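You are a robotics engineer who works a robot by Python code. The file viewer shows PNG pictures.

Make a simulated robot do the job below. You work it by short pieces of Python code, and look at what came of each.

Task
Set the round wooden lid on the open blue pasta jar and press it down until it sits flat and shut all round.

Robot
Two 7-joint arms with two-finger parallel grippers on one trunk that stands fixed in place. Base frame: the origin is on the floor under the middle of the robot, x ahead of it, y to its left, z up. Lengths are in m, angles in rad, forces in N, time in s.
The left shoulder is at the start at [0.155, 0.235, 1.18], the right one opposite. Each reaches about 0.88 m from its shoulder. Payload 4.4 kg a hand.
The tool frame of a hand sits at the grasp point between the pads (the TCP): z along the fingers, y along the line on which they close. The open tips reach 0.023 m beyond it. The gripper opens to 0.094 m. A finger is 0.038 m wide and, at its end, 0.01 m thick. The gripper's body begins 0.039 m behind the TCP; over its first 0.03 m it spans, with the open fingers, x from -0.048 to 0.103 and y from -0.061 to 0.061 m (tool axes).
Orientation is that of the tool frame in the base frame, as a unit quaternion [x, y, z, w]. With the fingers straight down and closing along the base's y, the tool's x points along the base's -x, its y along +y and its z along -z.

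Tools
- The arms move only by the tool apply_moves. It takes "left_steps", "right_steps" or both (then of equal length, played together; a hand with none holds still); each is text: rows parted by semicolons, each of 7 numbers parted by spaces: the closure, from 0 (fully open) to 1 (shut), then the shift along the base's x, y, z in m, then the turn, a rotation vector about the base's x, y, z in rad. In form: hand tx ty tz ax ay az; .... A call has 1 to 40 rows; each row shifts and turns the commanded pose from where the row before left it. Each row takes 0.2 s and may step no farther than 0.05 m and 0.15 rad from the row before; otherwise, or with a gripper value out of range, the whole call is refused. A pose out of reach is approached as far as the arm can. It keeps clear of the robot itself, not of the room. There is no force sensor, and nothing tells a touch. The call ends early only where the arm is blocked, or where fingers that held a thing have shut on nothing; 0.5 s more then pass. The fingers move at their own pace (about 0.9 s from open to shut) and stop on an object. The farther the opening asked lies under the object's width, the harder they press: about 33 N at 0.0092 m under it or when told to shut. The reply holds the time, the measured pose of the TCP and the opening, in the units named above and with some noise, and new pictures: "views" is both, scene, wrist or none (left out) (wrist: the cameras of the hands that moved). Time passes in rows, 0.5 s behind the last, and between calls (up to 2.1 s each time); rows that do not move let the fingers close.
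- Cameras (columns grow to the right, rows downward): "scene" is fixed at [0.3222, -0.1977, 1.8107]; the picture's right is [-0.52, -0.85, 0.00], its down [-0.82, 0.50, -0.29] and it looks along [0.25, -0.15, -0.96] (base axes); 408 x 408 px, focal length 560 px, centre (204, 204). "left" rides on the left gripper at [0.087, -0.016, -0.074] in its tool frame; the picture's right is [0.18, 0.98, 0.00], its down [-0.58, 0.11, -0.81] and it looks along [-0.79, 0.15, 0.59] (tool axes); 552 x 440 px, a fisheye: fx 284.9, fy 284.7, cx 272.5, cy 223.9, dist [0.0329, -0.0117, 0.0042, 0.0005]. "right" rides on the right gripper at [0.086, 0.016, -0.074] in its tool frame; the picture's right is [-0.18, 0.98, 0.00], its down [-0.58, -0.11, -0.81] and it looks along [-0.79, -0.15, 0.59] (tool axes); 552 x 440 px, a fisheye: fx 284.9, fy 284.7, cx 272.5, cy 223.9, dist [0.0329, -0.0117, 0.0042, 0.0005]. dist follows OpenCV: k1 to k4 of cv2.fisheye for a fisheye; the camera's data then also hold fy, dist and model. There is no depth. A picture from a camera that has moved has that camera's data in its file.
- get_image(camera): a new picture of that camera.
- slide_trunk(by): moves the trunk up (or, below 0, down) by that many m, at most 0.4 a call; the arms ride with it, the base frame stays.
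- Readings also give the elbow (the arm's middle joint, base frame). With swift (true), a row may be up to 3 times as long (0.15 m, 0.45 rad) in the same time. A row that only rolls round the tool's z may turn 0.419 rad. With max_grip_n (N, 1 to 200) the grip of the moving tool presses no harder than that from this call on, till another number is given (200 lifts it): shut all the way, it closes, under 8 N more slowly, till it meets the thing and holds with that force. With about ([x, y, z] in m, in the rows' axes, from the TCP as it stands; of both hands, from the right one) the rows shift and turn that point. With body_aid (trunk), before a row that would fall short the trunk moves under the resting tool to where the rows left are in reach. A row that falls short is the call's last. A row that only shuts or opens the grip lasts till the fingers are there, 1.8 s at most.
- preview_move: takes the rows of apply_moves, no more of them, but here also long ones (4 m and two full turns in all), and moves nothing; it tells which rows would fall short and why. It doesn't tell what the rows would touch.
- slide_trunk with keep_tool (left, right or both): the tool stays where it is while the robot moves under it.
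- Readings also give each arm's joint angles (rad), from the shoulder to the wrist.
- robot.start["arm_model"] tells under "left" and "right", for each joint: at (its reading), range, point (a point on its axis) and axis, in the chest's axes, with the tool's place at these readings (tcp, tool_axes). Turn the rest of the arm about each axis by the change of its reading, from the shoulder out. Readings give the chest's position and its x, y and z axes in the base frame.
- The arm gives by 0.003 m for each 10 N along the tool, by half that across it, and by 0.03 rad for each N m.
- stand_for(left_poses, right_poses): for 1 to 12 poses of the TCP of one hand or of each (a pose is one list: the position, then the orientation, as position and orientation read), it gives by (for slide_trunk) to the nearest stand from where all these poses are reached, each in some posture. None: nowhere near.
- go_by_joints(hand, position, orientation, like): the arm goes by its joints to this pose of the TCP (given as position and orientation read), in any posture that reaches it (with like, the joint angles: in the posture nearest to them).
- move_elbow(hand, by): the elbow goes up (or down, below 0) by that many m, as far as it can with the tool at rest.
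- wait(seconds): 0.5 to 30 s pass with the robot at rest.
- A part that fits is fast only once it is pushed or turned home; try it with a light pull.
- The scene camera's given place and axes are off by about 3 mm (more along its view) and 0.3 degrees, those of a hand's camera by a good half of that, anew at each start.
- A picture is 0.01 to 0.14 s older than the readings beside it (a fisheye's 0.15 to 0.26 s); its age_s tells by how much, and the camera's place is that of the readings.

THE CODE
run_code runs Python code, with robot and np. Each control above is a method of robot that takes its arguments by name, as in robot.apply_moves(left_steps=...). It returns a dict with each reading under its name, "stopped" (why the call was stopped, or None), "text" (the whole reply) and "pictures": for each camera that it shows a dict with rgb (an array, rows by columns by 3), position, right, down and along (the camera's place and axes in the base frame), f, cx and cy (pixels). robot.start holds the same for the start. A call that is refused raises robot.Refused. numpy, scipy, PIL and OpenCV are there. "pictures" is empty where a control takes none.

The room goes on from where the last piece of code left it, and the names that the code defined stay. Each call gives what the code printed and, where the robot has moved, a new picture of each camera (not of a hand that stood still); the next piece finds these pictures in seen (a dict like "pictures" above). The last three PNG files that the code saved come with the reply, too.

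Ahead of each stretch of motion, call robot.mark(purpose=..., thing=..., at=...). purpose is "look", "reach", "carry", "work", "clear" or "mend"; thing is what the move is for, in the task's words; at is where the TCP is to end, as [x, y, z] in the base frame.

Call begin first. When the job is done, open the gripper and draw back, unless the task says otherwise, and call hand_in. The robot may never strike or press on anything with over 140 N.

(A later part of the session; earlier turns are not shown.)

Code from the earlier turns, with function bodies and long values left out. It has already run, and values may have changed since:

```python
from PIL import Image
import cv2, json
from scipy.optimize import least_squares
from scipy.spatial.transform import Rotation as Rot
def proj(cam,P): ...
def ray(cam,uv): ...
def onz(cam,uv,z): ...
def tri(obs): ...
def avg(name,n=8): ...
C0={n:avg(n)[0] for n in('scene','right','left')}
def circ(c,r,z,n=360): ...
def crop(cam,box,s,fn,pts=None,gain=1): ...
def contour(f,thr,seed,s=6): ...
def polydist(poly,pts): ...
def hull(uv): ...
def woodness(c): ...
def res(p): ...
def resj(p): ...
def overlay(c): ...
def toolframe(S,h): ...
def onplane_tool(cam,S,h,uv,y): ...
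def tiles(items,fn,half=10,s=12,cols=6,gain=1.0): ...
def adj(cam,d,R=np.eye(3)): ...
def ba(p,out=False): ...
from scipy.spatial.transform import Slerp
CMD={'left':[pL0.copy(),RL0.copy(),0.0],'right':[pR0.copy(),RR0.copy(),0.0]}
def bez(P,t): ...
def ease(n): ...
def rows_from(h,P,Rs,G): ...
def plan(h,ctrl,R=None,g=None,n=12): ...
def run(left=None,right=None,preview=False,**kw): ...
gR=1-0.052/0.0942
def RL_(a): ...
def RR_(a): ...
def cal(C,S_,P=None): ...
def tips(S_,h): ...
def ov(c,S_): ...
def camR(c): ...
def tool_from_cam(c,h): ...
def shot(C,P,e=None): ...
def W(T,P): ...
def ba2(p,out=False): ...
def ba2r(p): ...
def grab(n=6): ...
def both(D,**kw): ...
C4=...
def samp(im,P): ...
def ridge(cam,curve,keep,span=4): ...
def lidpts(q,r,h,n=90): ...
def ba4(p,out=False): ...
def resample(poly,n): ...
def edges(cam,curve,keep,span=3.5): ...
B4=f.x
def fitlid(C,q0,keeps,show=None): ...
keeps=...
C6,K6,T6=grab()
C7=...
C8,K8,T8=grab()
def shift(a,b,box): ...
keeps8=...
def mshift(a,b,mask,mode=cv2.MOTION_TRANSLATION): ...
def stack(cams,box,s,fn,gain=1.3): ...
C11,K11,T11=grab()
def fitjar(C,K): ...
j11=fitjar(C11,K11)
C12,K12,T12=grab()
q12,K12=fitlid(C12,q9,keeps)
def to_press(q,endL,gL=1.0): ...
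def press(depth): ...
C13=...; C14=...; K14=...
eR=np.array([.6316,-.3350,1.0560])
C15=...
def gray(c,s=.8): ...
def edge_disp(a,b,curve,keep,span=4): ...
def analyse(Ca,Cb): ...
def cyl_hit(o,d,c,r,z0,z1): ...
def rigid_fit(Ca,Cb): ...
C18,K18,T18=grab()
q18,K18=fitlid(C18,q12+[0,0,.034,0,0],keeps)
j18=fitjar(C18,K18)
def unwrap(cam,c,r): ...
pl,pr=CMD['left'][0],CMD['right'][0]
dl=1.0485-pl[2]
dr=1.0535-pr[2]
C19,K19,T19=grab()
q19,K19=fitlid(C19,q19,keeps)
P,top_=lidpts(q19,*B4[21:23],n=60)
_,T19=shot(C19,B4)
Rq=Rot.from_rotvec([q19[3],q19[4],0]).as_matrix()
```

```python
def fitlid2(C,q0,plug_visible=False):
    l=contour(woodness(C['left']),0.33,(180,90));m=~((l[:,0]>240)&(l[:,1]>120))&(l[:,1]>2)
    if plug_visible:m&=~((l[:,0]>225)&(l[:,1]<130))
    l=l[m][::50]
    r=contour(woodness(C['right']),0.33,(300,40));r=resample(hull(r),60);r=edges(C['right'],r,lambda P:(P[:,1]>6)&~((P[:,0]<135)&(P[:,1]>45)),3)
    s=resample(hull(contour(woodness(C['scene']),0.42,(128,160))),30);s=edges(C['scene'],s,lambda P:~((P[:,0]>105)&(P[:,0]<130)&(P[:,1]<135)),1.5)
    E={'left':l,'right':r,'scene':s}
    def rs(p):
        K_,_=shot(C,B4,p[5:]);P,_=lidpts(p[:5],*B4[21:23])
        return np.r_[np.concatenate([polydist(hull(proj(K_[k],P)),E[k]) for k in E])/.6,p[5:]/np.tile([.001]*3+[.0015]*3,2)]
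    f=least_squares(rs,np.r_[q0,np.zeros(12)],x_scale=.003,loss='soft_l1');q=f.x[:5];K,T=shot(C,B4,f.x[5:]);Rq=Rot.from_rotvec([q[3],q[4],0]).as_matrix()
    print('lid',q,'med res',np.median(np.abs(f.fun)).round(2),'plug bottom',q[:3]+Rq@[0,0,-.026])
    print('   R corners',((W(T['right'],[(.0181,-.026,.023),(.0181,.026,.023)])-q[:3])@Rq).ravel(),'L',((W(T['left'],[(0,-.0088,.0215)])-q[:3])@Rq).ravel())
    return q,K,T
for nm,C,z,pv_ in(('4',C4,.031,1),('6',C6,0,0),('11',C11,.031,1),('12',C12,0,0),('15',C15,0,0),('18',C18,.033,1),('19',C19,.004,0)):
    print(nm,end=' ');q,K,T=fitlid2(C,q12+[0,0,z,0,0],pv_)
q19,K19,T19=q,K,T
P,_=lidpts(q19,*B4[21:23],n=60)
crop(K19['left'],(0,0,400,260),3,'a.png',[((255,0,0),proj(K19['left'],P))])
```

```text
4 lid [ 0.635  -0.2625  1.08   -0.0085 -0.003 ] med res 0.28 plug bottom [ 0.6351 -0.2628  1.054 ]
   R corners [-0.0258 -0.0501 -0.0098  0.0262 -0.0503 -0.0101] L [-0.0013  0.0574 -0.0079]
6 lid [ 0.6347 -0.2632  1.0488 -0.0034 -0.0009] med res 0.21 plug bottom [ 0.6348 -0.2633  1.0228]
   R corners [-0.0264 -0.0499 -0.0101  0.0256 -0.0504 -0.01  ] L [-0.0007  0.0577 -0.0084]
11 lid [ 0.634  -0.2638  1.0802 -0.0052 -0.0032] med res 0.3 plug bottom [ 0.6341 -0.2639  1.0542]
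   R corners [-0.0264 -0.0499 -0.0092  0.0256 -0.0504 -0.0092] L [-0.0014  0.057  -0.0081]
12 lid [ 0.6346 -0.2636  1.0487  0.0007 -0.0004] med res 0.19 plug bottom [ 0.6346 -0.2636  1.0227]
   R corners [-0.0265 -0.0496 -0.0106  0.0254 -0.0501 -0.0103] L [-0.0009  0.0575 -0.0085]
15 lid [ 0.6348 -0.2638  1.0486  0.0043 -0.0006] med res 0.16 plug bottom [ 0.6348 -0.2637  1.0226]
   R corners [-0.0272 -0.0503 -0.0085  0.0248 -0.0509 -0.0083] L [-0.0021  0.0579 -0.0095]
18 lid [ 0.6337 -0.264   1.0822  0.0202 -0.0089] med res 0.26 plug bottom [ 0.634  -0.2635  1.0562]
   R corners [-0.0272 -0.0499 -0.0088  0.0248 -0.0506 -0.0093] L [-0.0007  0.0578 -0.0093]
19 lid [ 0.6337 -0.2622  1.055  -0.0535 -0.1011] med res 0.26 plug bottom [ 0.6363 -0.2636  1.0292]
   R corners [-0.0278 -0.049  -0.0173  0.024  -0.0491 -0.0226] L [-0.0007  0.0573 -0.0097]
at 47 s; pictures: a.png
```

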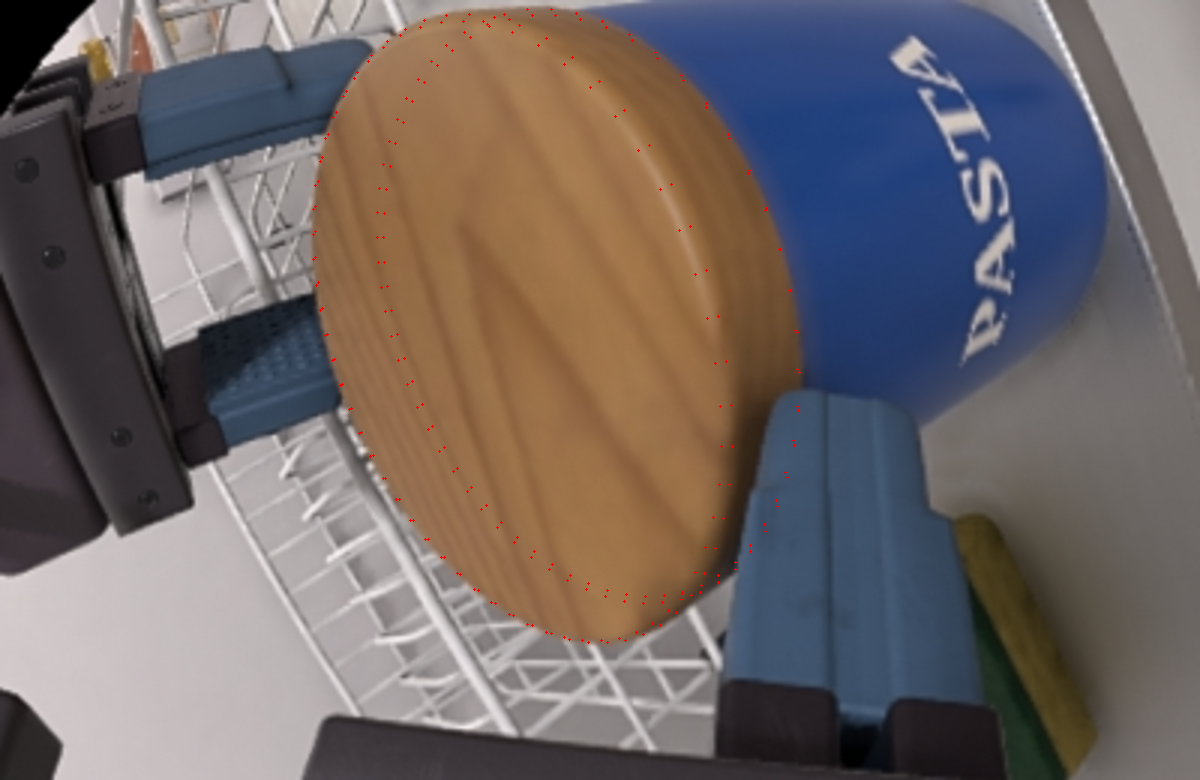

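```python
def rigid(c,D,RV,**kw):
    a=[]
    for h in('left','right'):
        Qs=Rot.from_rotvec(RV).as_matrix();p,R,g=CMD[h]
        a.append(rows_from(h,[c+d+Q@(p-c) for d,Q in zip(D,Qs)],[Q@R for Q in Qs],[g]*len(D)))
    return run(*a,**kw)
t=ease(9);D=bez([(0,0,0),(0,0,.02),(.001,-.0012,.028)],t);RV=np.outer(np.clip((t-.25)/.75,0,1),[.035,.098,0])
pv=rigid(q19[:3],D,RV,preview=True)
if 'every row' in pv['text']:
    robot.mark(purpose='mend',thing='round wooden lid, caught on the rim: lift clear, level and set on again',at=[float(v) for v in CMD['right'][0]+[0,0,-.004]])
    S20=rigid(q19[:3],D,RV);C20,K20,T20=grab()
    q20,K20,T20=fitlid2(C20,q12+[0,0,.03,0,0],1);j20=fitjar(C20,K20);print('rel',q20[:2]-j20)
    for nm,C,z in(('4',C4,.031),('11',C11,.031),('18',C18,.033)):
        q,K,T=fitlid2(C,q12+[0,0,z,0,0],1);print(nm,'rel',q[:2]-fitjar(C,K))
```

```text
every row is in reach
time: 49.5
left_position: [0.6332, -0.1881, 1.0774]
left_orientation: [-0.019, 0.947, -0.317, -0.044]
left_width: 0.0001
left_joint angles: [1.768, 0.433, -1.075, 1.41, -1.443, 1.145, -1.812]
left_elbow: [0.5306, 0.2314, 1.1481]
right_position: [0.6311, -0.3388, 1.0781]
right_orientation: [0.702, 0.693, 0.077, -0.144]
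right_width: 0.0522
right_joint angles: [-0.843, 2.368, 1.019, 1.566, -0.763, 1.241, -1.213]
right_elbow: [0.3332, -0.5091, 1.3182]
left joints allow a turn about the tool's z of: [1.047, -6.109]
right joints allow a turn about the tool's z of: [4.363, -1.745]
trunk travel left (down, up): [-0.17, 0.218]
chest position: [0.1093, -0.0004, 1.1631]
chest axes: [[0.9527, 0.0, -0.3038], [0.0, 1.0, 0.0], [0.3038, -0.0001, 0.9527]] 
stopped None
left meas-cmd [-0.0001  0.0022 -0.0018] [-0.0001 -0.0024  0.0064]
right meas-cmd [-0.0012 -0.0024 -0.0011] [-0.     -0.0024  0.0005]
left cam-derived [ 0.6346 -0.1881  1.0779] -cmd [ 0.0013  0.0023 -0.0012] [ 0.0029 -0.0031  0.004 ]
right cam-derived [ 0.6331 -0.3384  1.0795] -cmd [ 0.0007 -0.002   0.0004] [-0.0008 -0.0028 -0.0015]
lid [ 0.6324 -0.2641  1.0813 -0.0729 -0.0241] med res 0.4 plug bottom [ 0.633  -0.266   1.0554]
   R corners [-0.0279 -0.048  -0.0187  0.0237 -0.0476 -0.0249] L [-0.0002  0.0577 -0.0096]
jar [ 0.6336 -0.2652] [-0.1 -0.4  0.3  0.2  0.1  0.2  0.1  0.  -0.1  0.1  3.8  0.1 -0.4 -0.8 -0.3 -0.1 -0.4  0.  -0.1  0.   0.2 -0.   0.1  0.4]
rel [-0.0012  0.0012]
lid [ 0.635  -0.2625  1.08   -0.0085 -0.003 ] med res 0.28 plug bottom [ 0.6351 -0.2628  1.054 ]
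   R corners [-0.0258 -0.0501 -0.0098  0.0262 -0.0503 -0.0101] L [-0.0013  0.0574 -0.0079]
jar [ 0.6344 -0.2633] [ 0.   0.4  0.3 -0.2 -0.1  0.1  0.1  0.2  0.2  0.1 -0.2  0.   0.  -0.1 -0.3 -0.3 -0.4  0.  -0.4 -0.  -0.   0.1  0.   0.1  0.3  0.2  0.3]
4 rel [0.0006 0.0007]
lid [ 0.634  -0.2638  1.0802 -0.0052 -0.0032] med res 0.3 plug bottom [ 0.6341 -0.2639  1.0542]
   R corners [-0.0264 -0.0499 -0.0092  0.0256 -0.0504 -0.0092] L [-0.0014  0.057  -0.0081]
jar [ 0.6333 -0.2645] [ 0.4  0.3  0.3  0.  -0.2 -0.2  0.5  0.2 -0.1  0.  -0.3 -0.   0.   0.  -0.3 -0.1 -0.6 -0.5 -0.2 -0.1  0.1  0.   0.3  0.4  0.4  0.4]
11 rel [0.0007 0.0007]
lid [ 0.6337 -0.264   1.0822  0.0202 -0.0089] med res 0.26 plug bottom [ 0.634  -0.2635  1.0562]
   R corners [-0.0272 -0.0499 -0.0088  0.0248 -0.0506 -0.0093] L [-0.0007  0.0578 -0.0093]
jar [ 0.6332 -0.2641] [ 0.3  0.2  0.1  0.   0.2  0.2 -0.1  0.1  0.2  0.  -0.1 -0.  -0.1 -0.2 -0.2 -0.4 -0.2  0.1 -0.2 -0.5 -0.1 -0.  -0.1  0.2  0.3  0.3  0.4  0.4]
18 rel [0.0005 0.0002]
at 50 s; pictures: scene, right, left
```

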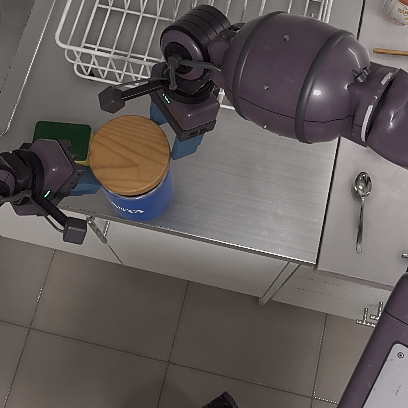

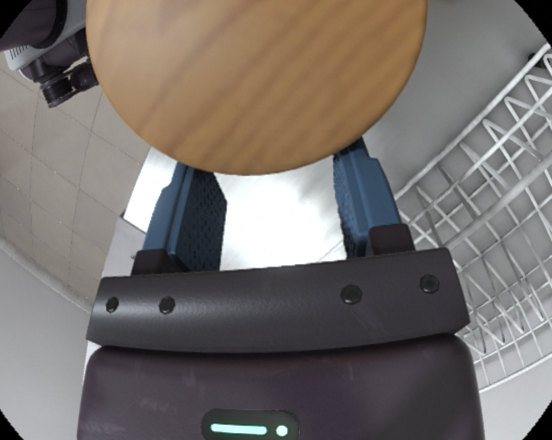

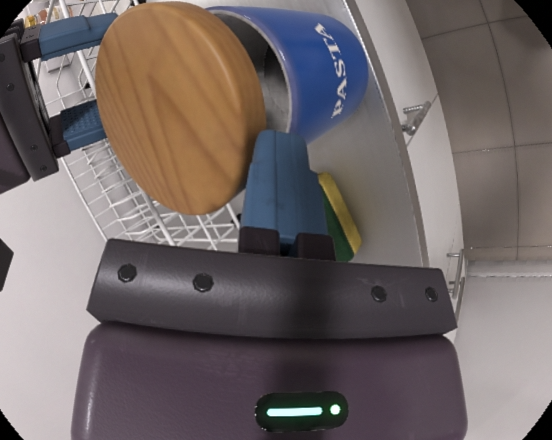

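```python
def contacts(q,T):
    Rq=Rot.from_rotvec([q[3],q[4],0]).as_matrix();cs=[]
    for y in(-.026,.026):
        a,b=(W(T['right'],[(.0181,y,.023),(.0181,y,0)])-q[:3])@Rq
        s=max(0,(-.0166-a[2])/(b[2]-a[2]));cs.append(a+s*(b-a))
    cR=np.mean(cs,0);cL=((W(T['left'],[(0,-.0088,.0215)])-q[:3])@Rq)[0];print('contacts',cs,cL,[np.hypot(*c[:2]) for c in cs])
    return {'right':cR,'left':cL},Rq
def move_lid(q,T,goal,rotR,n,sq=0.0,lead=1.0):
    c,Rq=contacts(q,T);t=ease(n);tl=np.clip(np.arange(1,n+1)/n/lead,0,1);tl=tl*tl*(3-2*tl);out=[]
    dz=np.array([0,0,goal[2]-q[2]])
    for h,sg in(('left',-1),('right',1)):
        now=q[:3]+Rq@c[h];d=goal+c[h]-now+[0,sg*sq,0];loc=T[h][1].T@(now-T[h][0]);p,R,g=CMD[h]
        rv=(Rot.from_rotvec([rotR,0,0])*Rot.from_rotvec([0,-q[4],0])).as_rotvec() if h=='right' else np.zeros(3)
        Rs=[Rot.from_rotvec(rv*s).as_matrix()@R for s in tl]
        out.append(rows_from(h,[p+R@loc+(d-dz)*s+dz*u-Q@loc for s,u,Q in zip(tl,t,Rs)],Rs,[g]*n));print(h,'contact moves',d)
    return out
goal=np.r_[j20+[-.0002,.0007],1.0487+.019]
PL,PR=move_lid(q20,T20,goal,-.21,9,sq=.0005)
pv=run(PL,PR,preview=True)
if 'every row' in pv['text']:
    S21=run(PL,PR);C21,K21,T21=grab()
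    q21,K21,T21=fitlid2(C21,np.r_[goal,0,0],1);j21=fitjar(C21,K21);print('rel',q21[:2]-j21)
    crop(K21['left'],(90,0,400,230),4,'a.png',[((0,255,0),proj(K21['left'],circ(j21,B4[26],B4[25],90)))])
```

```text
contacts [array([-0.0276, -0.0489, -0.0166]), array([ 0.0247, -0.051 , -0.0166])] [-0.0002  0.0577 -0.0096] [np.float64(0.05614425024029468), np.float64(0.05667169044396032)]
left contact moves [ 0.0007 -0.0001 -0.0094]
right contact moves [ 0.0006  0.0011 -0.0172]
every row is in reach
time: 51.7
left_position: [0.6358, -0.1874, 1.0705]
left_orientation: [-0.019, 0.947, -0.317, -0.044]
left_width: 0.0001
left_joint angles: [1.759, 0.431, -1.08, 1.412, -1.452, 1.136, -1.815]
left_elbow: [0.5329, 0.2321, 1.1425]
right_position: [0.6338, -0.3348, 1.0659]
right_orientation: [0.714, 0.696, -0.007, -0.079]
right_width: 0.0523
right_joint angles: [-0.798, 2.443, 0.965, 1.583, -0.911, 1.285, -1.086]
right_elbow: [0.3499, -0.4879, 1.3307]
left joints allow a turn about the tool's z of: [1.047, -6.109]
right joints allow a turn about the tool's z of: [4.189, -1.92]
trunk travel left (down, up): [-0.17, 0.218]
chest position: [0.1098, -0.0001, 1.1622]
chest axes: [[0.9518, -0.0001, -0.3068], [0.0, 1.0, -0.0001], [0.3068, 0.0001, 0.9518]] 
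stopped None
left meas-cmd [0.0018 0.003  0.0007] [-0.0001 -0.0024  0.0064]
right meas-cmd [ 0.0006 -0.0023 -0.0005] [-0.0019  0.0031  0.0048]
left cam-derived [ 0.6367 -0.187   1.069 ] -cmd [ 0.0028  0.0034 -0.0007] [ 0.0044 -0.0024  0.0043]
right cam-derived [ 0.6342 -0.3353  1.0673] -cmd [ 0.001  -0.0028  0.001 ] [-0.0041  0.0011  0.0024]
lid [ 0.6348 -0.2636  1.0683 -0.0045 -0.0193] med res 0.32 plug bottom [ 0.6353 -0.2637  1.0423]
   R corners [-0.0279 -0.0487 -0.0187  0.0236 -0.0498 -0.026 ] L [-0.0004  0.0576 -0.0092]
jar [ 0.6347 -0.2642] [-0.1  0.3  0.3  0.2  0.1 -0.1 -0.5 -0.2 -0.2  3.9  3.6 -0.6 -0.  -0.2 -0.2 -0.6 -0.6  2.5 -0.1  0.1  0.2  0.2]
rel [0.0001 0.0006]
at 52 s; pictures: scene, right, left, a.png
```

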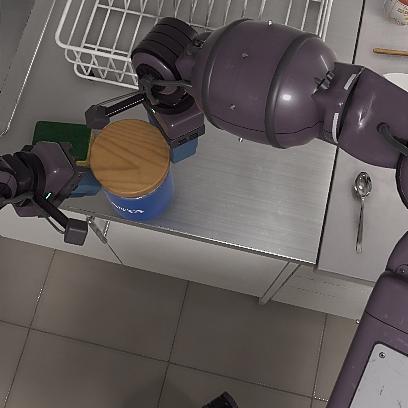

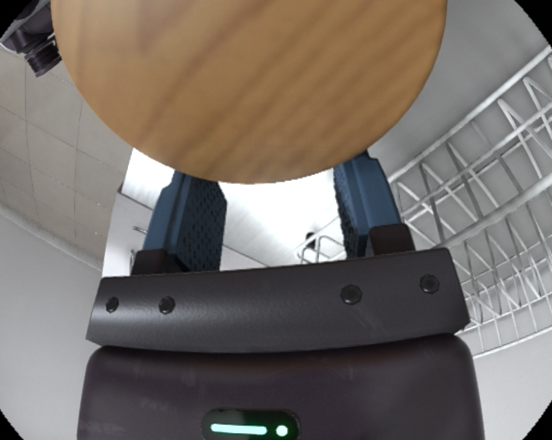

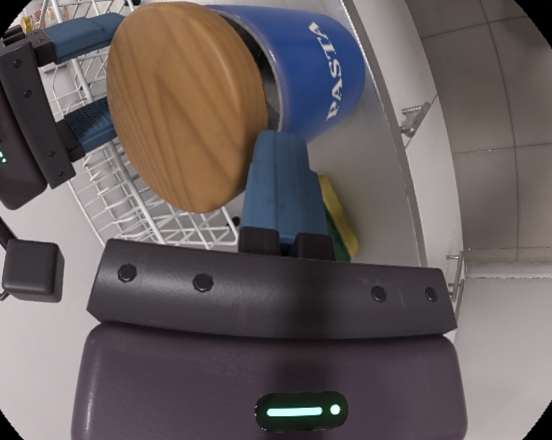

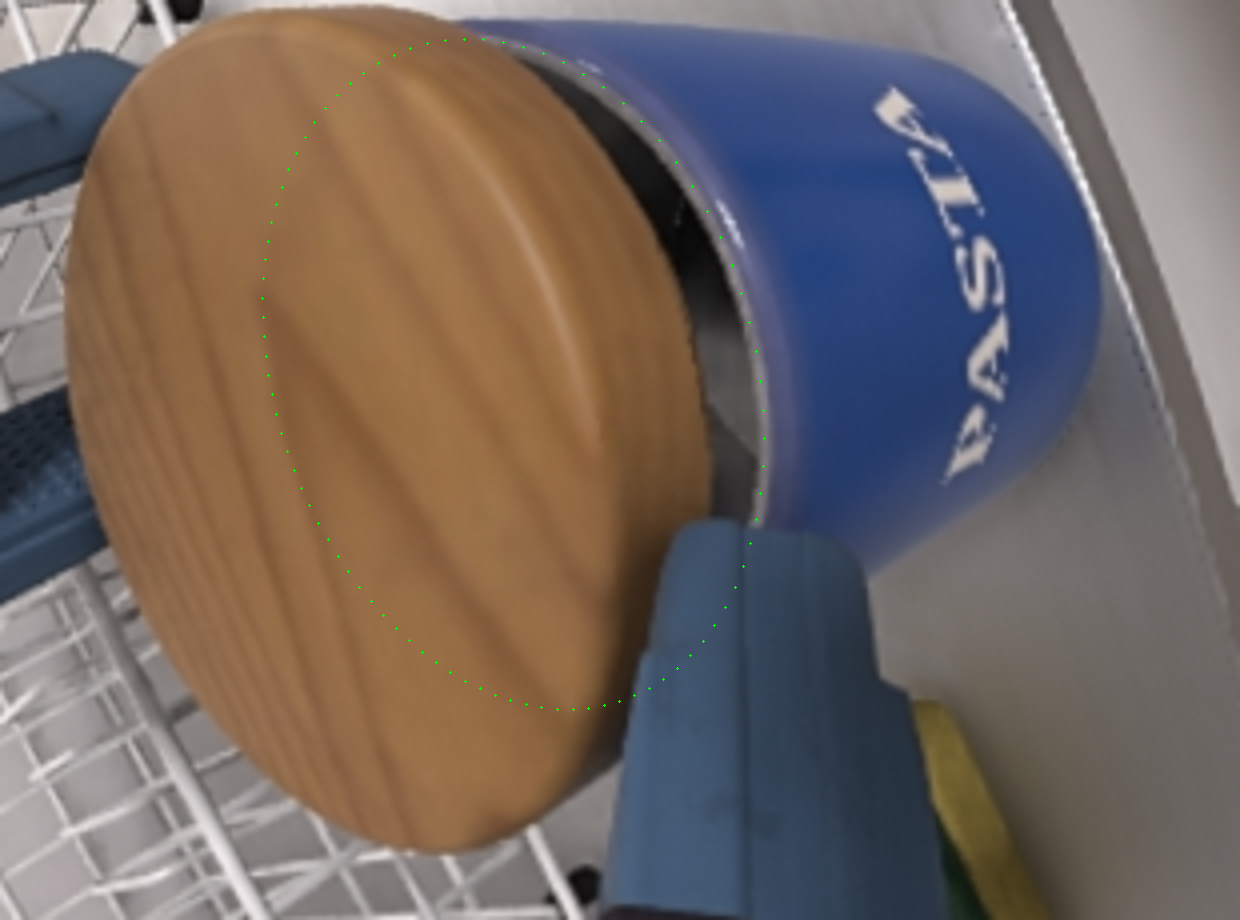

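```python
goal=np.r_[j21+[-.0003,.0007],1.0485]
PL,PR=move_lid(q21,T21,goal,0.0,10,lead=.4)
S22=run(PL,PR);C22,K22,T22=grab()
q22,K22,T22=fitlid2(C22,np.r_[goal,0,0],0);print(shift(C0['scene'],C22['scene'],(116,204,150,218)))
```

```text
contacts [array([-0.0276, -0.0489, -0.0166]), array([ 0.0249, -0.0508, -0.0166])] [-0.0004  0.0576 -0.0092] [np.float64(0.05618374849472963), np.float64(0.05658061270882787)]
left contact moves [-0.0006  0.0002 -0.0195]
right contact moves [-0.0008  0.0002 -0.02  ]
time: 54.1
left_position: [0.6352, -0.1869, 1.0519]
left_orientation: [-0.017, 0.947, -0.317, -0.043]
left_width: 0.0001
left_joint angles: [1.735, 0.428, -1.093, 1.41, -1.468, 1.115, -1.829]
left_elbow: [0.5279, 0.2321, 1.1328]
right_position: [0.6332, -0.3351, 1.045]
right_orientation: [0.715, 0.694, -0.013, -0.084]
right_width: 0.0523
right_joint angles: [-0.831, 2.459, 0.949, 1.581, -0.902, 1.253, -1.093]
right_elbow: [0.3563, -0.4865, 1.3239]
left joints allow a turn about the tool's z of: [1.047, -6.109]
right joints allow a turn about the tool's z of: [4.189, -1.92]
trunk travel left (down, up): [-0.17, 0.218]
chest position: [0.1096, -0.0001, 1.1623]
chest axes: [[0.9519, 0.0, -0.3064], [0.0, 1.0, -0.0001], [0.3064, 0.0001, 0.9519]] 
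stopped None
left meas-cmd [0.0019 0.0033 0.0016] [-0.0002 -0.0056  0.0033]
right meas-cmd [ 0.0005 -0.0028 -0.0014] [-0.0033 -0.0004  0.0015]
left cam-derived [ 0.6362 -0.1871  1.0513] -cmd [0.0029 0.0031 0.0011] [ 0.0021 -0.0041  0.0037]
right cam-derived [ 0.6327 -0.3343  1.0477] -cmd [-0.     -0.002   0.0013] [-0.0009  0.0003 -0.0017]
lid [ 0.635  -0.2639  1.0498  0.0029 -0.0046] med res 0.27 plug bottom [ 0.6351 -0.2638  1.0238]
   R corners [-0.0284 -0.0486 -0.0192  0.0231 -0.05   -0.0266] L [-0.0002  0.0577 -0.0095]
[ 0.4904 -0.2131]
at 54 s; pictures: scene, right, left
```

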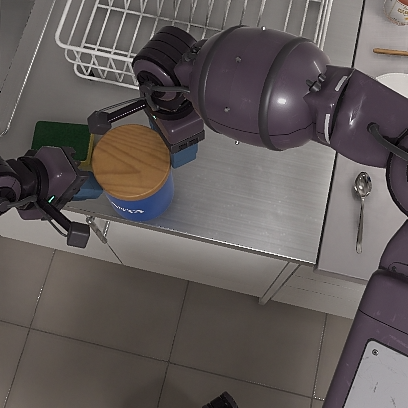

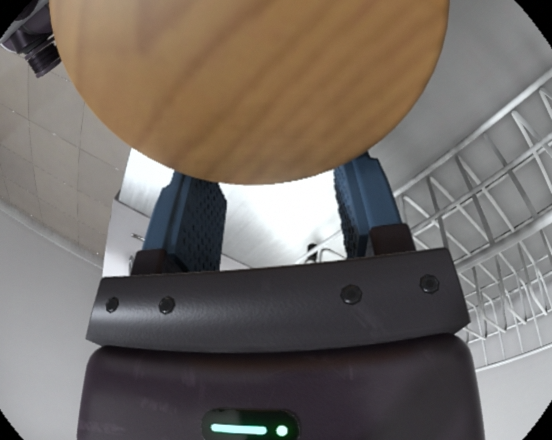

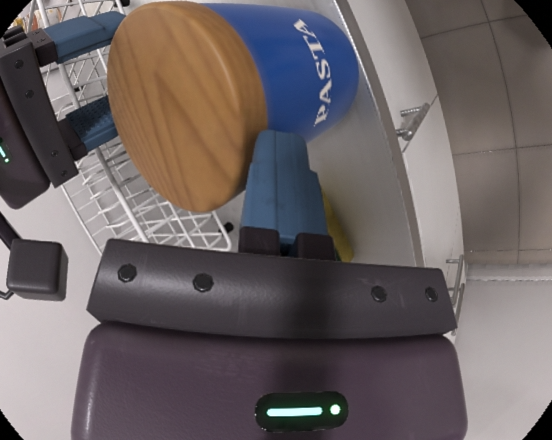

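```python
n=17;t=ease(n);pr,Rr,_=CMD['right'];pl=CMD['left'][0]
top=np.array([q22[0]-.0015,q22[1],1.082]);endL=np.array([.575,-.045,1.035])
PRp=bez([pr,pr+[0,-.033,-.008],pr+[0,-.025,.075],top+[0,-.04,.035],top+[0,0,.028],top],t)
RRs=Slerp([0,1],Rot.from_matrix([Rr,RR_(0)]))(np.clip((t-.15)/.8,0,1)).as_matrix()
PLp=bez([pl,pl+[0,.035,-.006],(pl+endL)/2+[.01,.02,.003],endL,endL,endL],t)
clr=[]
for p,R in zip(PRp,RRs):
    c=p+np.array([(a,b,.0235) for a in(.018,-.018) for b in(.026,-.026)])@R.T-q22[:3]
    clr.append(np.maximum(np.hypot(c[:,0],c[:,1])-.0567,c[:,2]).min())
print(np.array(clr))
PL=rows_from('left',PLp,[CMD['left'][1]]*n,[1.0]*8+[0.0]*(n-8));PR=rows_from('right',PRp,RRs,[gR]*7+[1.0]*(n-7))
pv=run(PL,PR,preview=True)
if 'every row' in pv['text'] and min(clr[3:])>.006:
    robot.mark(purpose='reach',thing='middle of the wooden lid on the jar',at=[float(v) for v in top])
    S23=run(PL,PR);C23,K23,T23=grab()
    q23,_=fitlid(C23,q12,keeps8)
    stack([C7['left'],C23['left']],(20,0,230,220),4,'a.png',gain=1.1)
```

```text
[-0.0023  0.0016  0.0063  0.0104  0.0122  0.0104  0.0134  0.0237  0.0286  0.0319  0.0316  0.0286  0.0239  0.0187  0.0138  0.0101  0.0087]
every row is in reach
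time: 57.7
left_position: [0.576, -0.0455, 1.0345]
left_orientation: [-0.017, 0.947, -0.319, -0.046]
left_width: 0.094
left_joint angles: [1.545, 0.799, -1.051, 1.897, -1.477, 1.089, -1.749]
left_elbow: [0.494, 0.3833, 1.1178]
right_position: [0.6329, -0.2643, 1.0797]
right_orientation: [0.708, 0.706, -0.001, -0.001]
right_width: 0.0
right_joint angles: [-0.728, 2.546, 0.976, 1.696, -1.03, 1.199, -0.873]
right_elbow: [0.3638, -0.4529, 1.3511]
left joints allow a turn about the tool's z of: [1.222, -6.283]
right joints allow a turn about the tool's z of: [3.84, -2.094]
trunk travel left (down, up): [-0.17, 0.218]
chest position: [0.1082, -0.0002, 1.1635]
chest axes: [[0.9539, 0.0, -0.3001], [0.0, 1.0, 0.0], [0.3001, 0.0, 0.9539]] 
stopped None
left meas-cmd [ 0.001  -0.0005 -0.0005] [-0.0041  0.      0.0015]
right meas-cmd [-0.0006 -0.0004 -0.0023] [ 0.      0.0028 -0.0028]
left cam-derived [ 0.5763 -0.0452  1.0333] -cmd [ 0.0013 -0.0002 -0.0017] [-0.0006  0.0014 -0.0007]
right cam-derived [ 0.6334 -0.2644  1.0812] -cmd [-0.0001 -0.0005 -0.0008] [ 0.0006 -0.0001 -0.0025]
lid [ 0.6342 -0.2647  1.0495 -0.0228 -0.004 ] rel jar [-0.0003 -0.0011  0.0172] rms 1.2098898315120927
at 58 s; pictures: scene, right, left, a.png
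```

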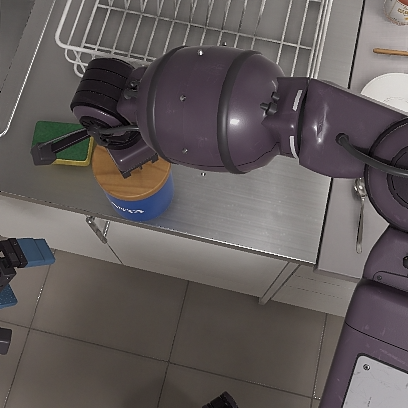

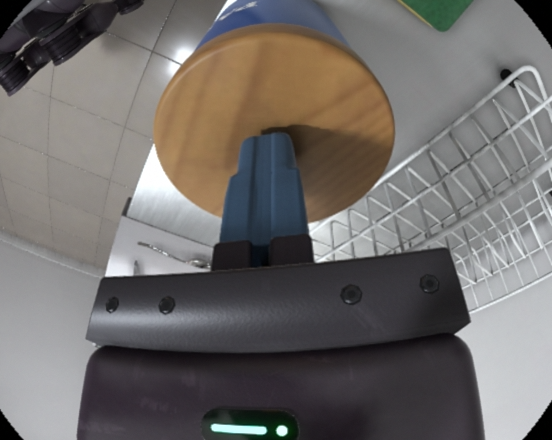

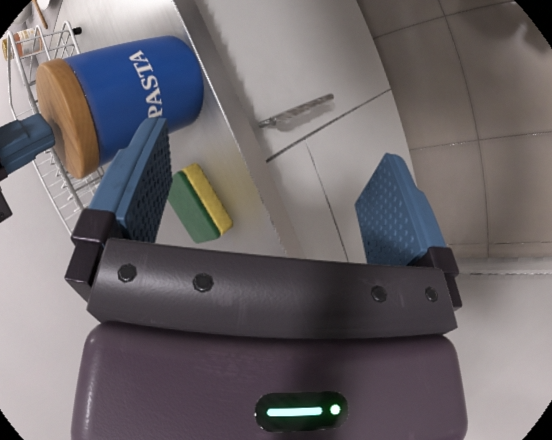

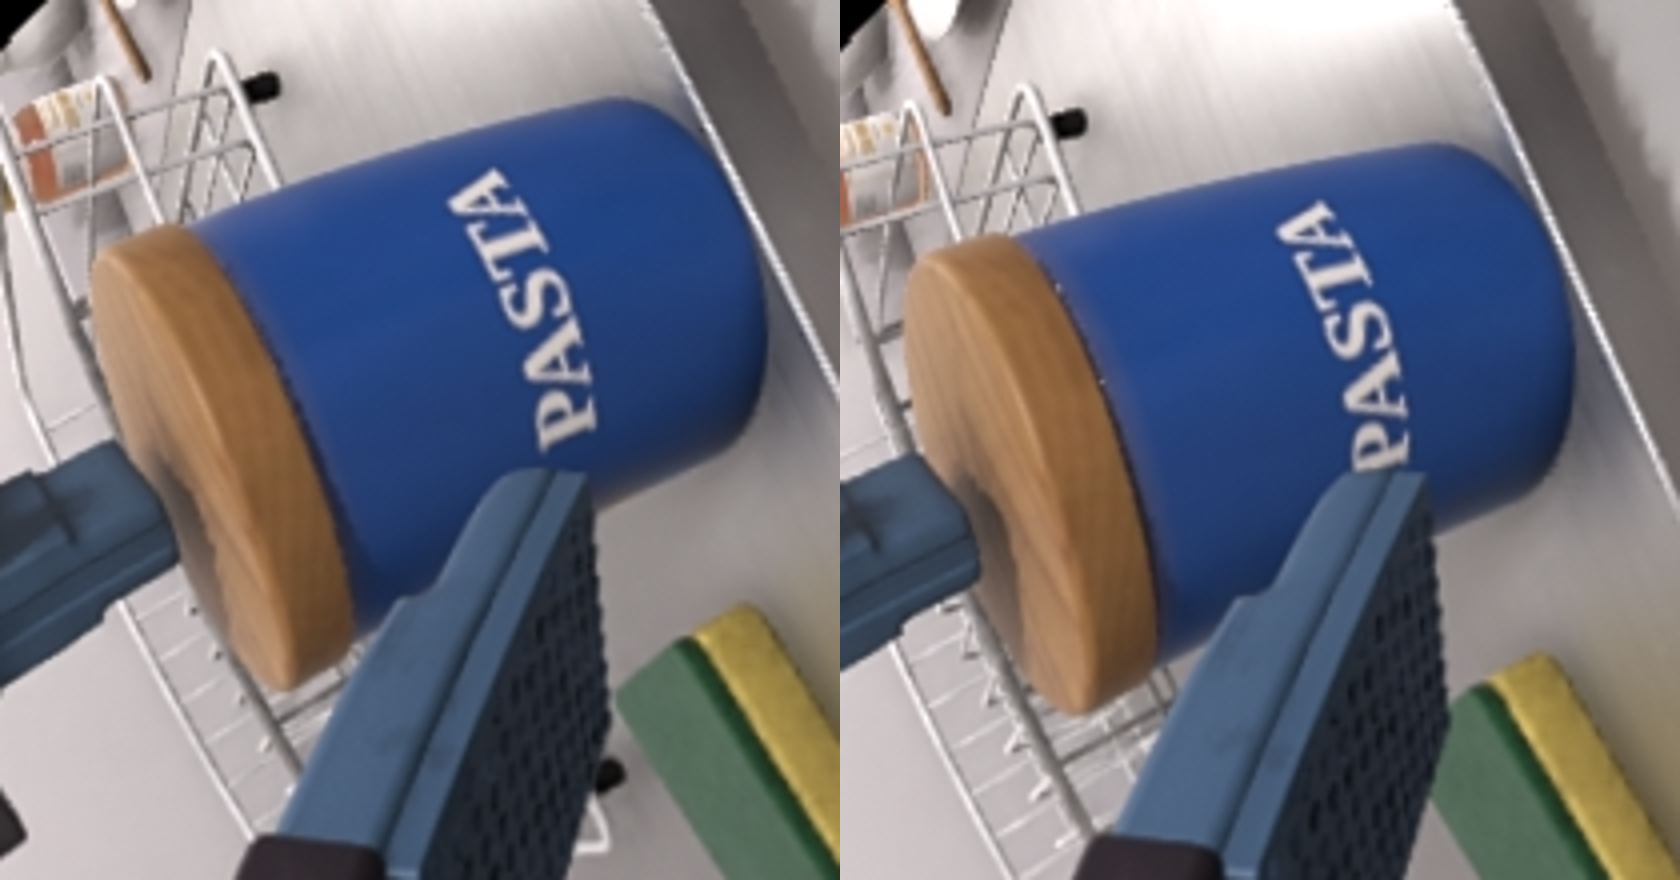

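```python
S24=press(.018);C24,K24,T24=grab()
stack([C23['left'],C24['left']],(20,30,140,195),7,'a.png',gain=1.2)
Image.fromarray(np.hstack([unwrap(K['left'],j21,.0541) for K in(K23,K24)])).save('b.png')
```

```text
time: 60.6
left_position: [0.5725, -0.0448, 1.0351]
left_orientation: [-0.017, 0.947, -0.319, -0.045]
left_width: 0.094
left_joint angles: [1.541, 0.798, -1.052, 1.895, -1.477, 1.087, -1.751]
left_elbow: [0.4957, 0.3841, 1.1161]
right_position: [0.6335, -0.2647, 1.0743]
right_orientation: [0.707, 0.707, 0.003, 0.001]
right_width: 0.0
right_joint angles: [-0.759, 2.548, 0.993, 1.688, -1.047, 1.192, -0.871]
right_elbow: [0.3683, -0.4549, 1.3463]
right joints allow a turn about the tool's z of: [3.84, -2.094]
trunk travel left (down, up): [-0.17, 0.218]
chest position: [0.1039, 0.0002, 1.1632]
chest axes: [[0.9551, -0.0001, -0.2964], [0.0, 1.0, -0.0004], [0.2964, 0.0004, 0.9551]] 
stopped None
left meas-cmd [-0.0025  0.0002  0.0001] [-0.0041 -0.0019  0.0022]
right meas-cmd [-0.001   0.0002  0.0198] [ 0.0028 -0.0057 -0.    ]
left cam-derived [ 0.5741 -0.0443  1.0337] -cmd [-0.0009  0.0007 -0.0013] [-0.0015 -0.0018 -0.0001]
right cam-derived [ 0.6328 -0.2647  1.0755] -cmd [-0.0017  0.0002  0.021 ] [-0.0008 -0.0049 -0.0022]
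at 61 s; pictures: scene, right, a.png, b.png
```

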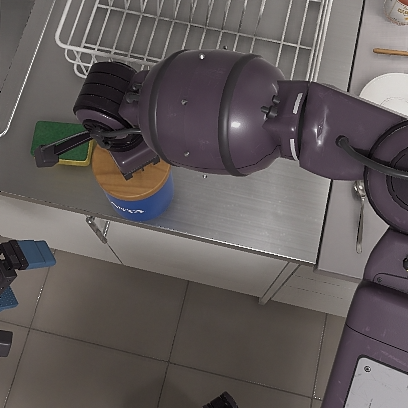

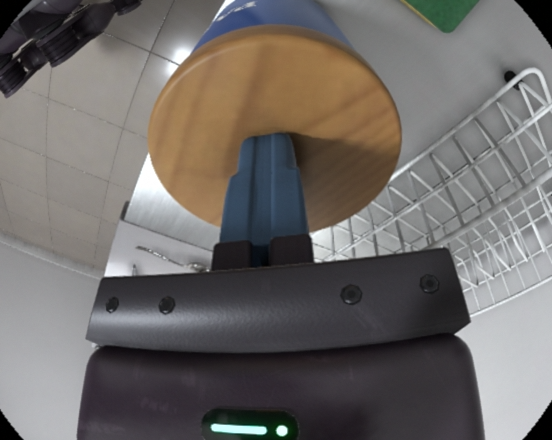

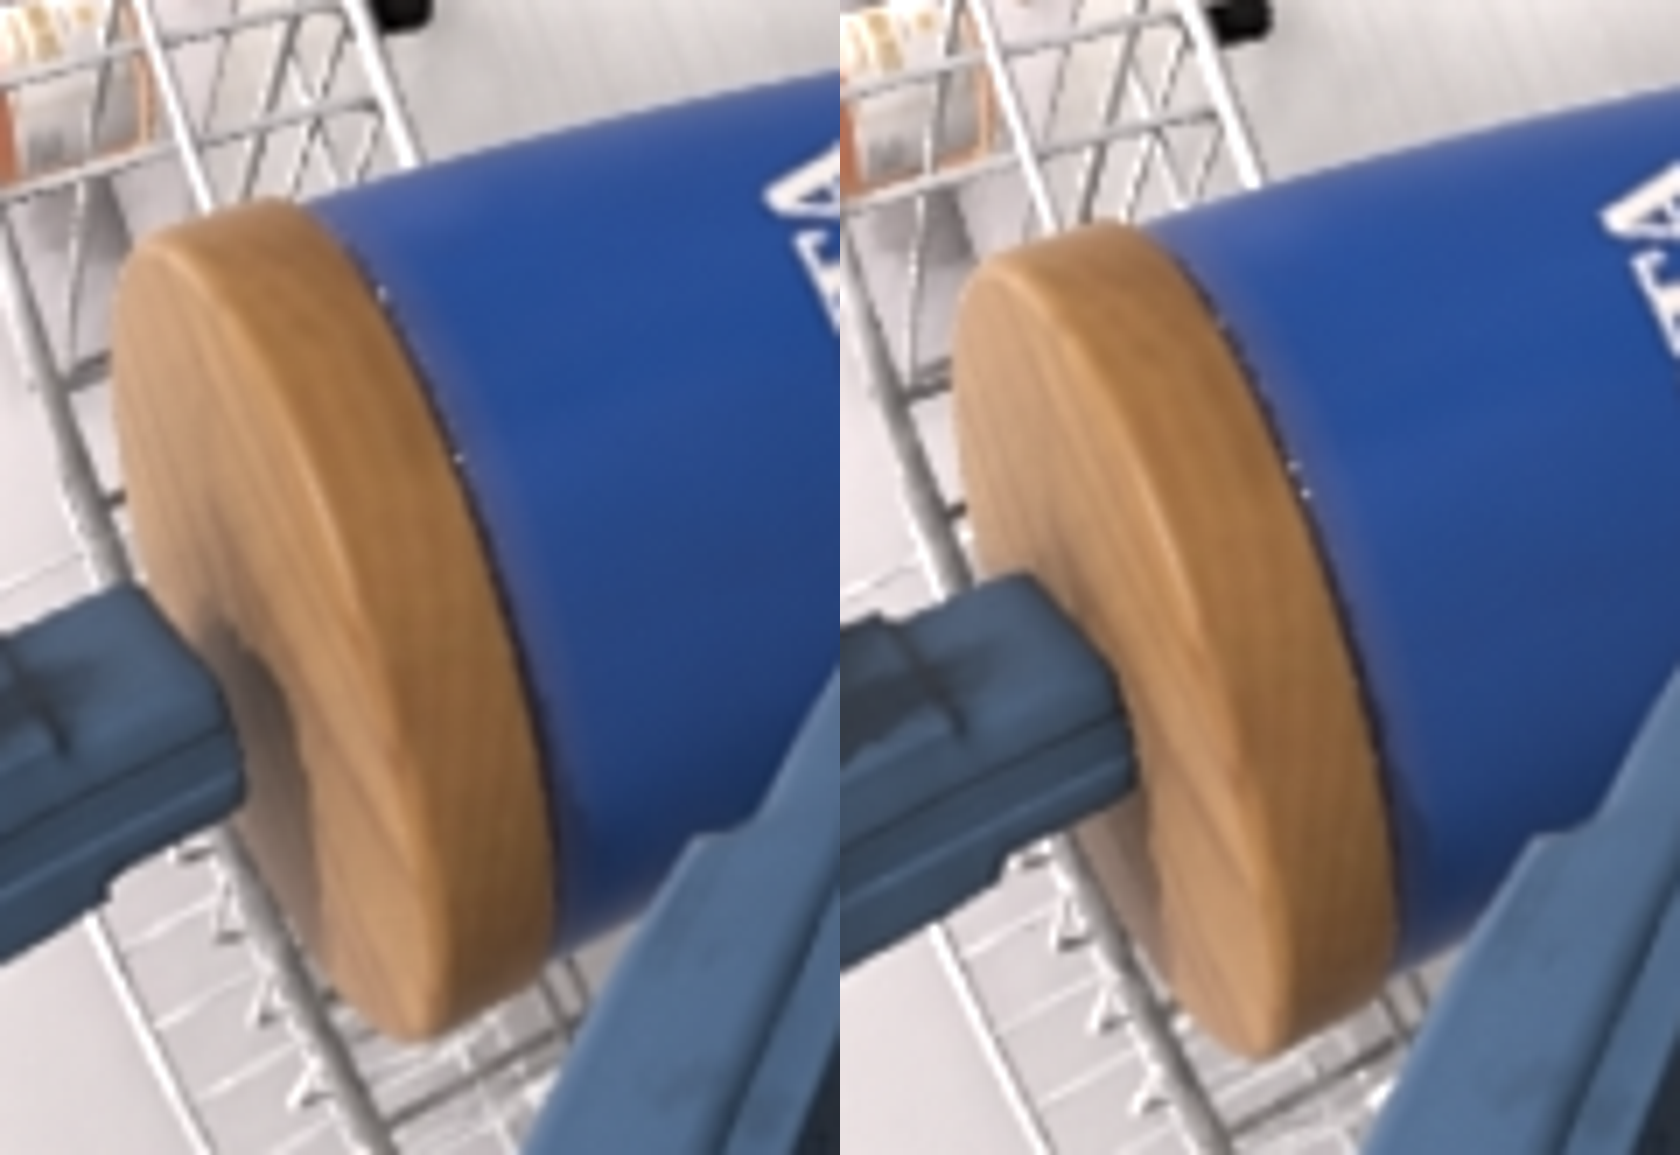

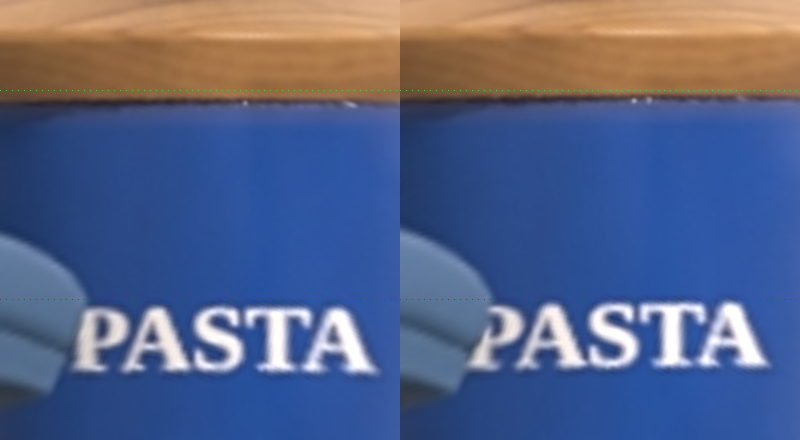

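```python
def jarpts(c,n=180): return np.r_[circ(c,B4[27],1.030,n),circ(c,B4[27],B4[28]+.001,n)]
def fit_pair(C,lfinger=True):
    K,T=shot(C,B4);q=np.array([.6345,-.2638,1.049,0,0]);j=np.array([.6345,-.2638])
    cl=contour(woodness(C['left']),0.36,proj(K['left'],q[:3]+[-.02,.05,-.008])[0])
    tipsR=proj(K['left'],W(T['right'],[(a,b,z) for a in(.022,-.022) for b in(.016,-.016) for z in(.026,-.02)])).astype(np.float32);hR_=cv2.convexHull(tipsR)
    cl=np.array([p for p in cl[::25] if cv2.pointPolygonTest(hR_,(float(p[0]),float(p[1])),False)<0])
    for it in range(2):
        P,_=lidpts(q,*B4[21:23]);PJ=jarpts(j)
        E={'left':cl,'right':edges(C['right'],resample(hull(proj(K['right'],P)),60),lambda P:~((P[:,0]>215)&(P[:,0]<315)&(P[:,1]>150)),4),'scene':edges(C['scene'],resample(hull(proj(K['scene'],P)),50),lambda P:P[:,1]>168,1.5)}
        def outside(k):
            H=cv2.convexHull(proj(K[k],P).astype(np.float32));return lambda U:np.array([cv2.pointPolygonTest(H,(float(p[0]),float(p[1])),True)<-4 for p in U])&(U[:,1]>3)
        fing=lambda U:~((U[:,0]>100)&(U[:,0]<175)&(U[:,1]>112)) if lfinger else np.ones(len(U),bool)
        F={k:edges(C[k],resample(hull(proj(K[k],PJ)),80),(lambda U,k=k:outside(k)(U)&(fing(U) if k=='left' else True)),1.5 if k=='scene' else 3) for k in E}
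        def rs(p):
            K_,_=shot(C,B4,p[7:]);P,_=lidpts(p[:5],*B4[21:23]);PJ=jarpts(p[5:7],90)
            return np.r_[np.concatenate([polydist(hull(proj(K_[k],P)),E[k]) for k in E]+[polydist(hull(proj(K_[k],PJ)),F[k]) for k in F])/.4,p[7:]/np.tile([.001]*3+[.0015]*3,2)]
        f=least_squares(rs,np.r_[q,j,np.zeros(12)],x_scale=.003,loss='soft_l1');q=f.x[:5];j=f.x[5:7];K,T=shot(C,B4,f.x[7:])
    print('lid',q,'jar',j,'rel',q[:2]-j,'med',np.median(np.abs(f.fun)).round(2));return q,j,K
RES={}
for nm,C,lf in(('7',C7,1),('8',C8,1),('13',C13,0),('14',C14,0),('23',C23,1),('24',C24,1)):
    print(nm,end=' ');RES[nm]=fit_pair(C,lf)
P,_=lidpts(q12,*B4[21:23])
for nm,a,b in(('14->24',C14,C24),('13->23',C13,C23),('22->23',C22,C23),('23->24',C23,C24)):
    cu,n_,d=edge_disp(a['scene'],b['scene'],resample(hull(proj(K24['scene'],P)),40),lambda P:P[:,1]>168,2)
    cu2,n2,d2=edge_disp(a['scene'],b['scene'],resample(hull(proj(K24['scene'],jarpts(j21))),50),lambda P:(P[:,1]>198)|((P[:,1]>186)&(P[:,0]>150)),2)
    print(nm,'lid',np.linalg.lstsq(n_,d,rcond=None)[0],'jar',np.linalg.lstsq(n2,d2,rcond=None)[0],'label',shift(a['scene'],b['scene'],(116,204,150,218)))
Image.fromarray(np.hstack([unwrap(RES[k][2]['left'],RES[k][1],.0541) for k in('7','8','23','24')])).save('b.png')
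stack([C14['right'],C24['right']],(140,0,410,240),3,'c.png',gain=1.1)
```

```text
7 lid [ 0.6353 -0.2639  1.0462  0.0156  0.023 ] jar [ 0.6333 -0.2626] rel [ 0.002  -0.0013] med 0.93
8 lid [ 0.635  -0.2636  1.0469  0.0148  0.0184] jar [ 0.6334 -0.2626] rel [ 0.0016 -0.001 ] med 0.8
13 lid [ 0.6341 -0.2644  1.048   0.0086  0.0133] jar [ 0.6335 -0.2629] rel [ 0.0006 -0.0015] med 0.63
14 lid [ 0.6337 -0.2642  1.0495  0.0077  0.0067] jar [ 0.6334 -0.2629] rel [ 0.0004 -0.0013] med 0.53
23 lid [ 0.635  -0.2652  1.0483  0.0112  0.0222] jar [ 0.6329 -0.2636] rel [ 0.0021 -0.0017] med 0.99
24 lid [ 0.6347 -0.2651  1.0491  0.0098  0.0149] jar [ 0.6331 -0.2636] rel [ 0.0017 -0.0015] med 0.8
14->24 lid [ 0.5841 -0.8098] jar [ 0.2733 -0.3593] label [-0.1222 -0.4284]
13->23 lid [ 0.5639 -0.7734] jar [ 0.3502 -0.306 ] label [-0.0433 -0.4015]
22->23 lid [0.0201 0.0854] jar [0.1645 0.0597] label [-0.0092  0.0032]
23->24 lid [-0.0523  0.005 ] jar [-0.0974  0.0038] label [-0.057  -0.0242]
at 61 s; pictures: b.png, c.png
```

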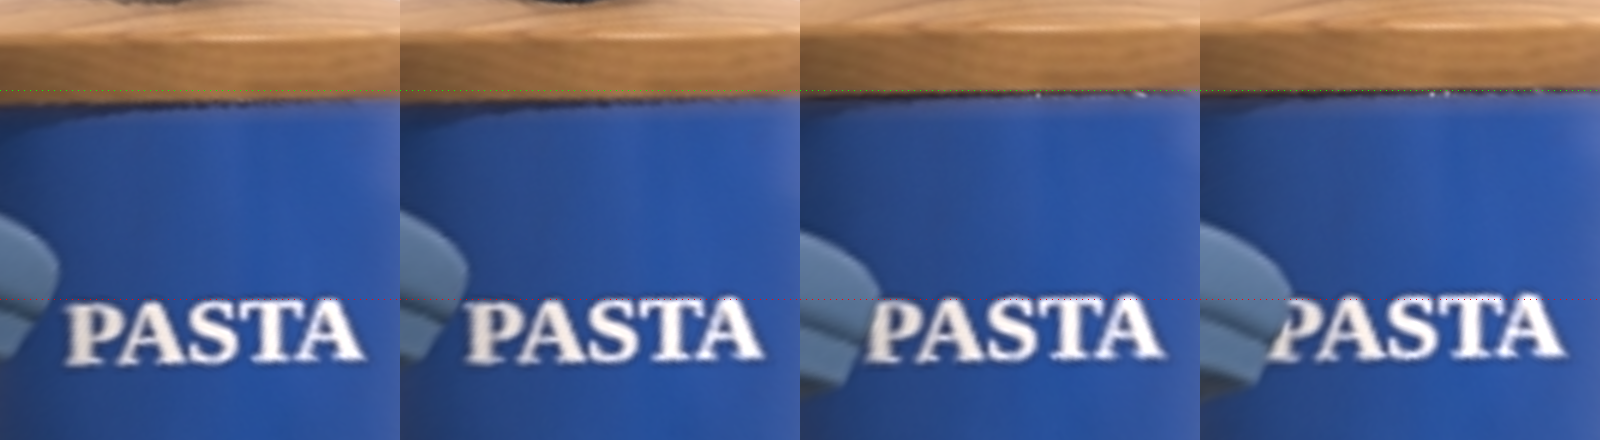

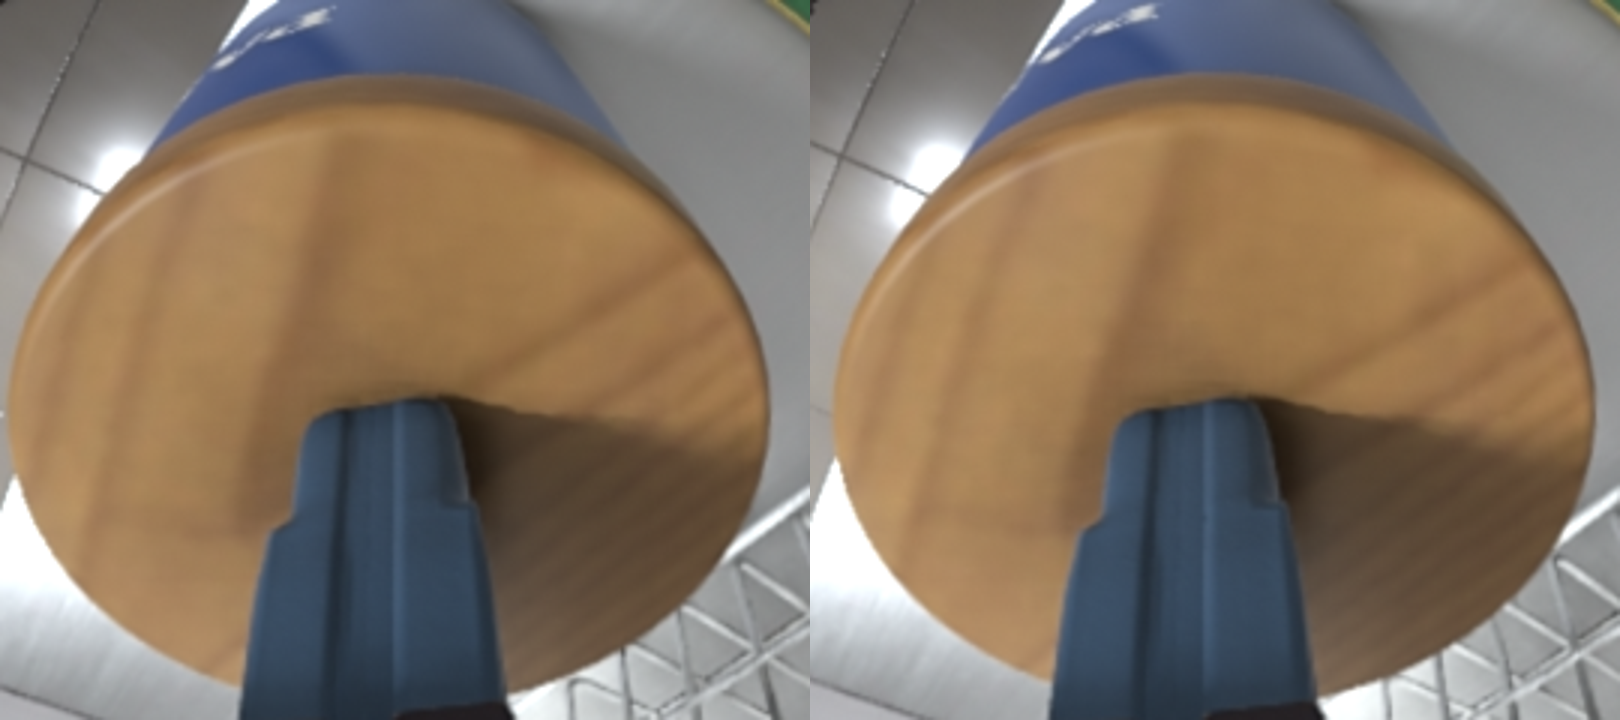

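```python
pr=CMD['right'][0];tgt=pr+[.0007,0,-.0065]
Pp=np.r_[bez([pr,tgt],ease(4)),[tgt]*2]
S25=run(right=rows_from('right',Pp,[CMD['right'][1]]*len(Pp),[1.0]*len(Pp)));C25,K25,T25=grab()
RES['25']=fit_pair(C25,1)
Image.fromarray(np.hstack([unwrap(RES[k][2]['left'],RES[k][1],.0541) for k in('8','23','24','25')])).save('b.png')
```

```text
time: 61.9
left_position: [0.5716, -0.0447, 1.0369]
left_orientation: [-0.017, 0.947, -0.318, -0.046]
left_width: 0.094
left_joint angles: [1.541, 0.798, -1.052, 1.895, -1.477, 1.087, -1.751]
left_elbow: [0.4975, 0.3875, 1.1163]
right_position: [0.6335, -0.2647, 1.0742]
right_orientation: [0.708, 0.706, 0.002, 0.003]
right_width: 0.0
right_joint angles: [-0.759, 2.55, 0.99, 1.688, -1.049, 1.189, -0.871]
right_elbow: [0.3672, -0.4546, 1.3486]
right joints allow a turn about the tool's z of: [3.84, -2.094]
trunk travel left (down, up): [-0.17, 0.218]
chest position: [0.1031, -0.0001, 1.1641]
chest axes: [[0.9554, -0.0002, -0.2953], [0.0, 1.0, -0.0005], [0.2953, 0.0005, 0.9554]] 
stopped None
left meas-cmd [-0.0034  0.0003  0.0019] [-0.0022  0.0001  0.0015]
right meas-cmd [-0.0017  0.0002  0.0262] [-0.0014 -0.0071 -0.0028]
left cam-derived [ 0.5716 -0.0448  1.0362] -cmd [-0.0034  0.0002  0.0012] [-0.001  -0.0036  0.0006]
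right cam-derived [ 0.6338 -0.2651  1.0744] -cmd [-0.0014 -0.0002  0.0264] [ 0.0007 -0.0084 -0.0026]
lid [ 0.6347 -0.265   1.0493  0.0099  0.016 ] jar [ 0.6329 -0.2634] rel [ 0.0018 -0.0016] med 0.78
at 62 s; pictures: scene, b.png
```

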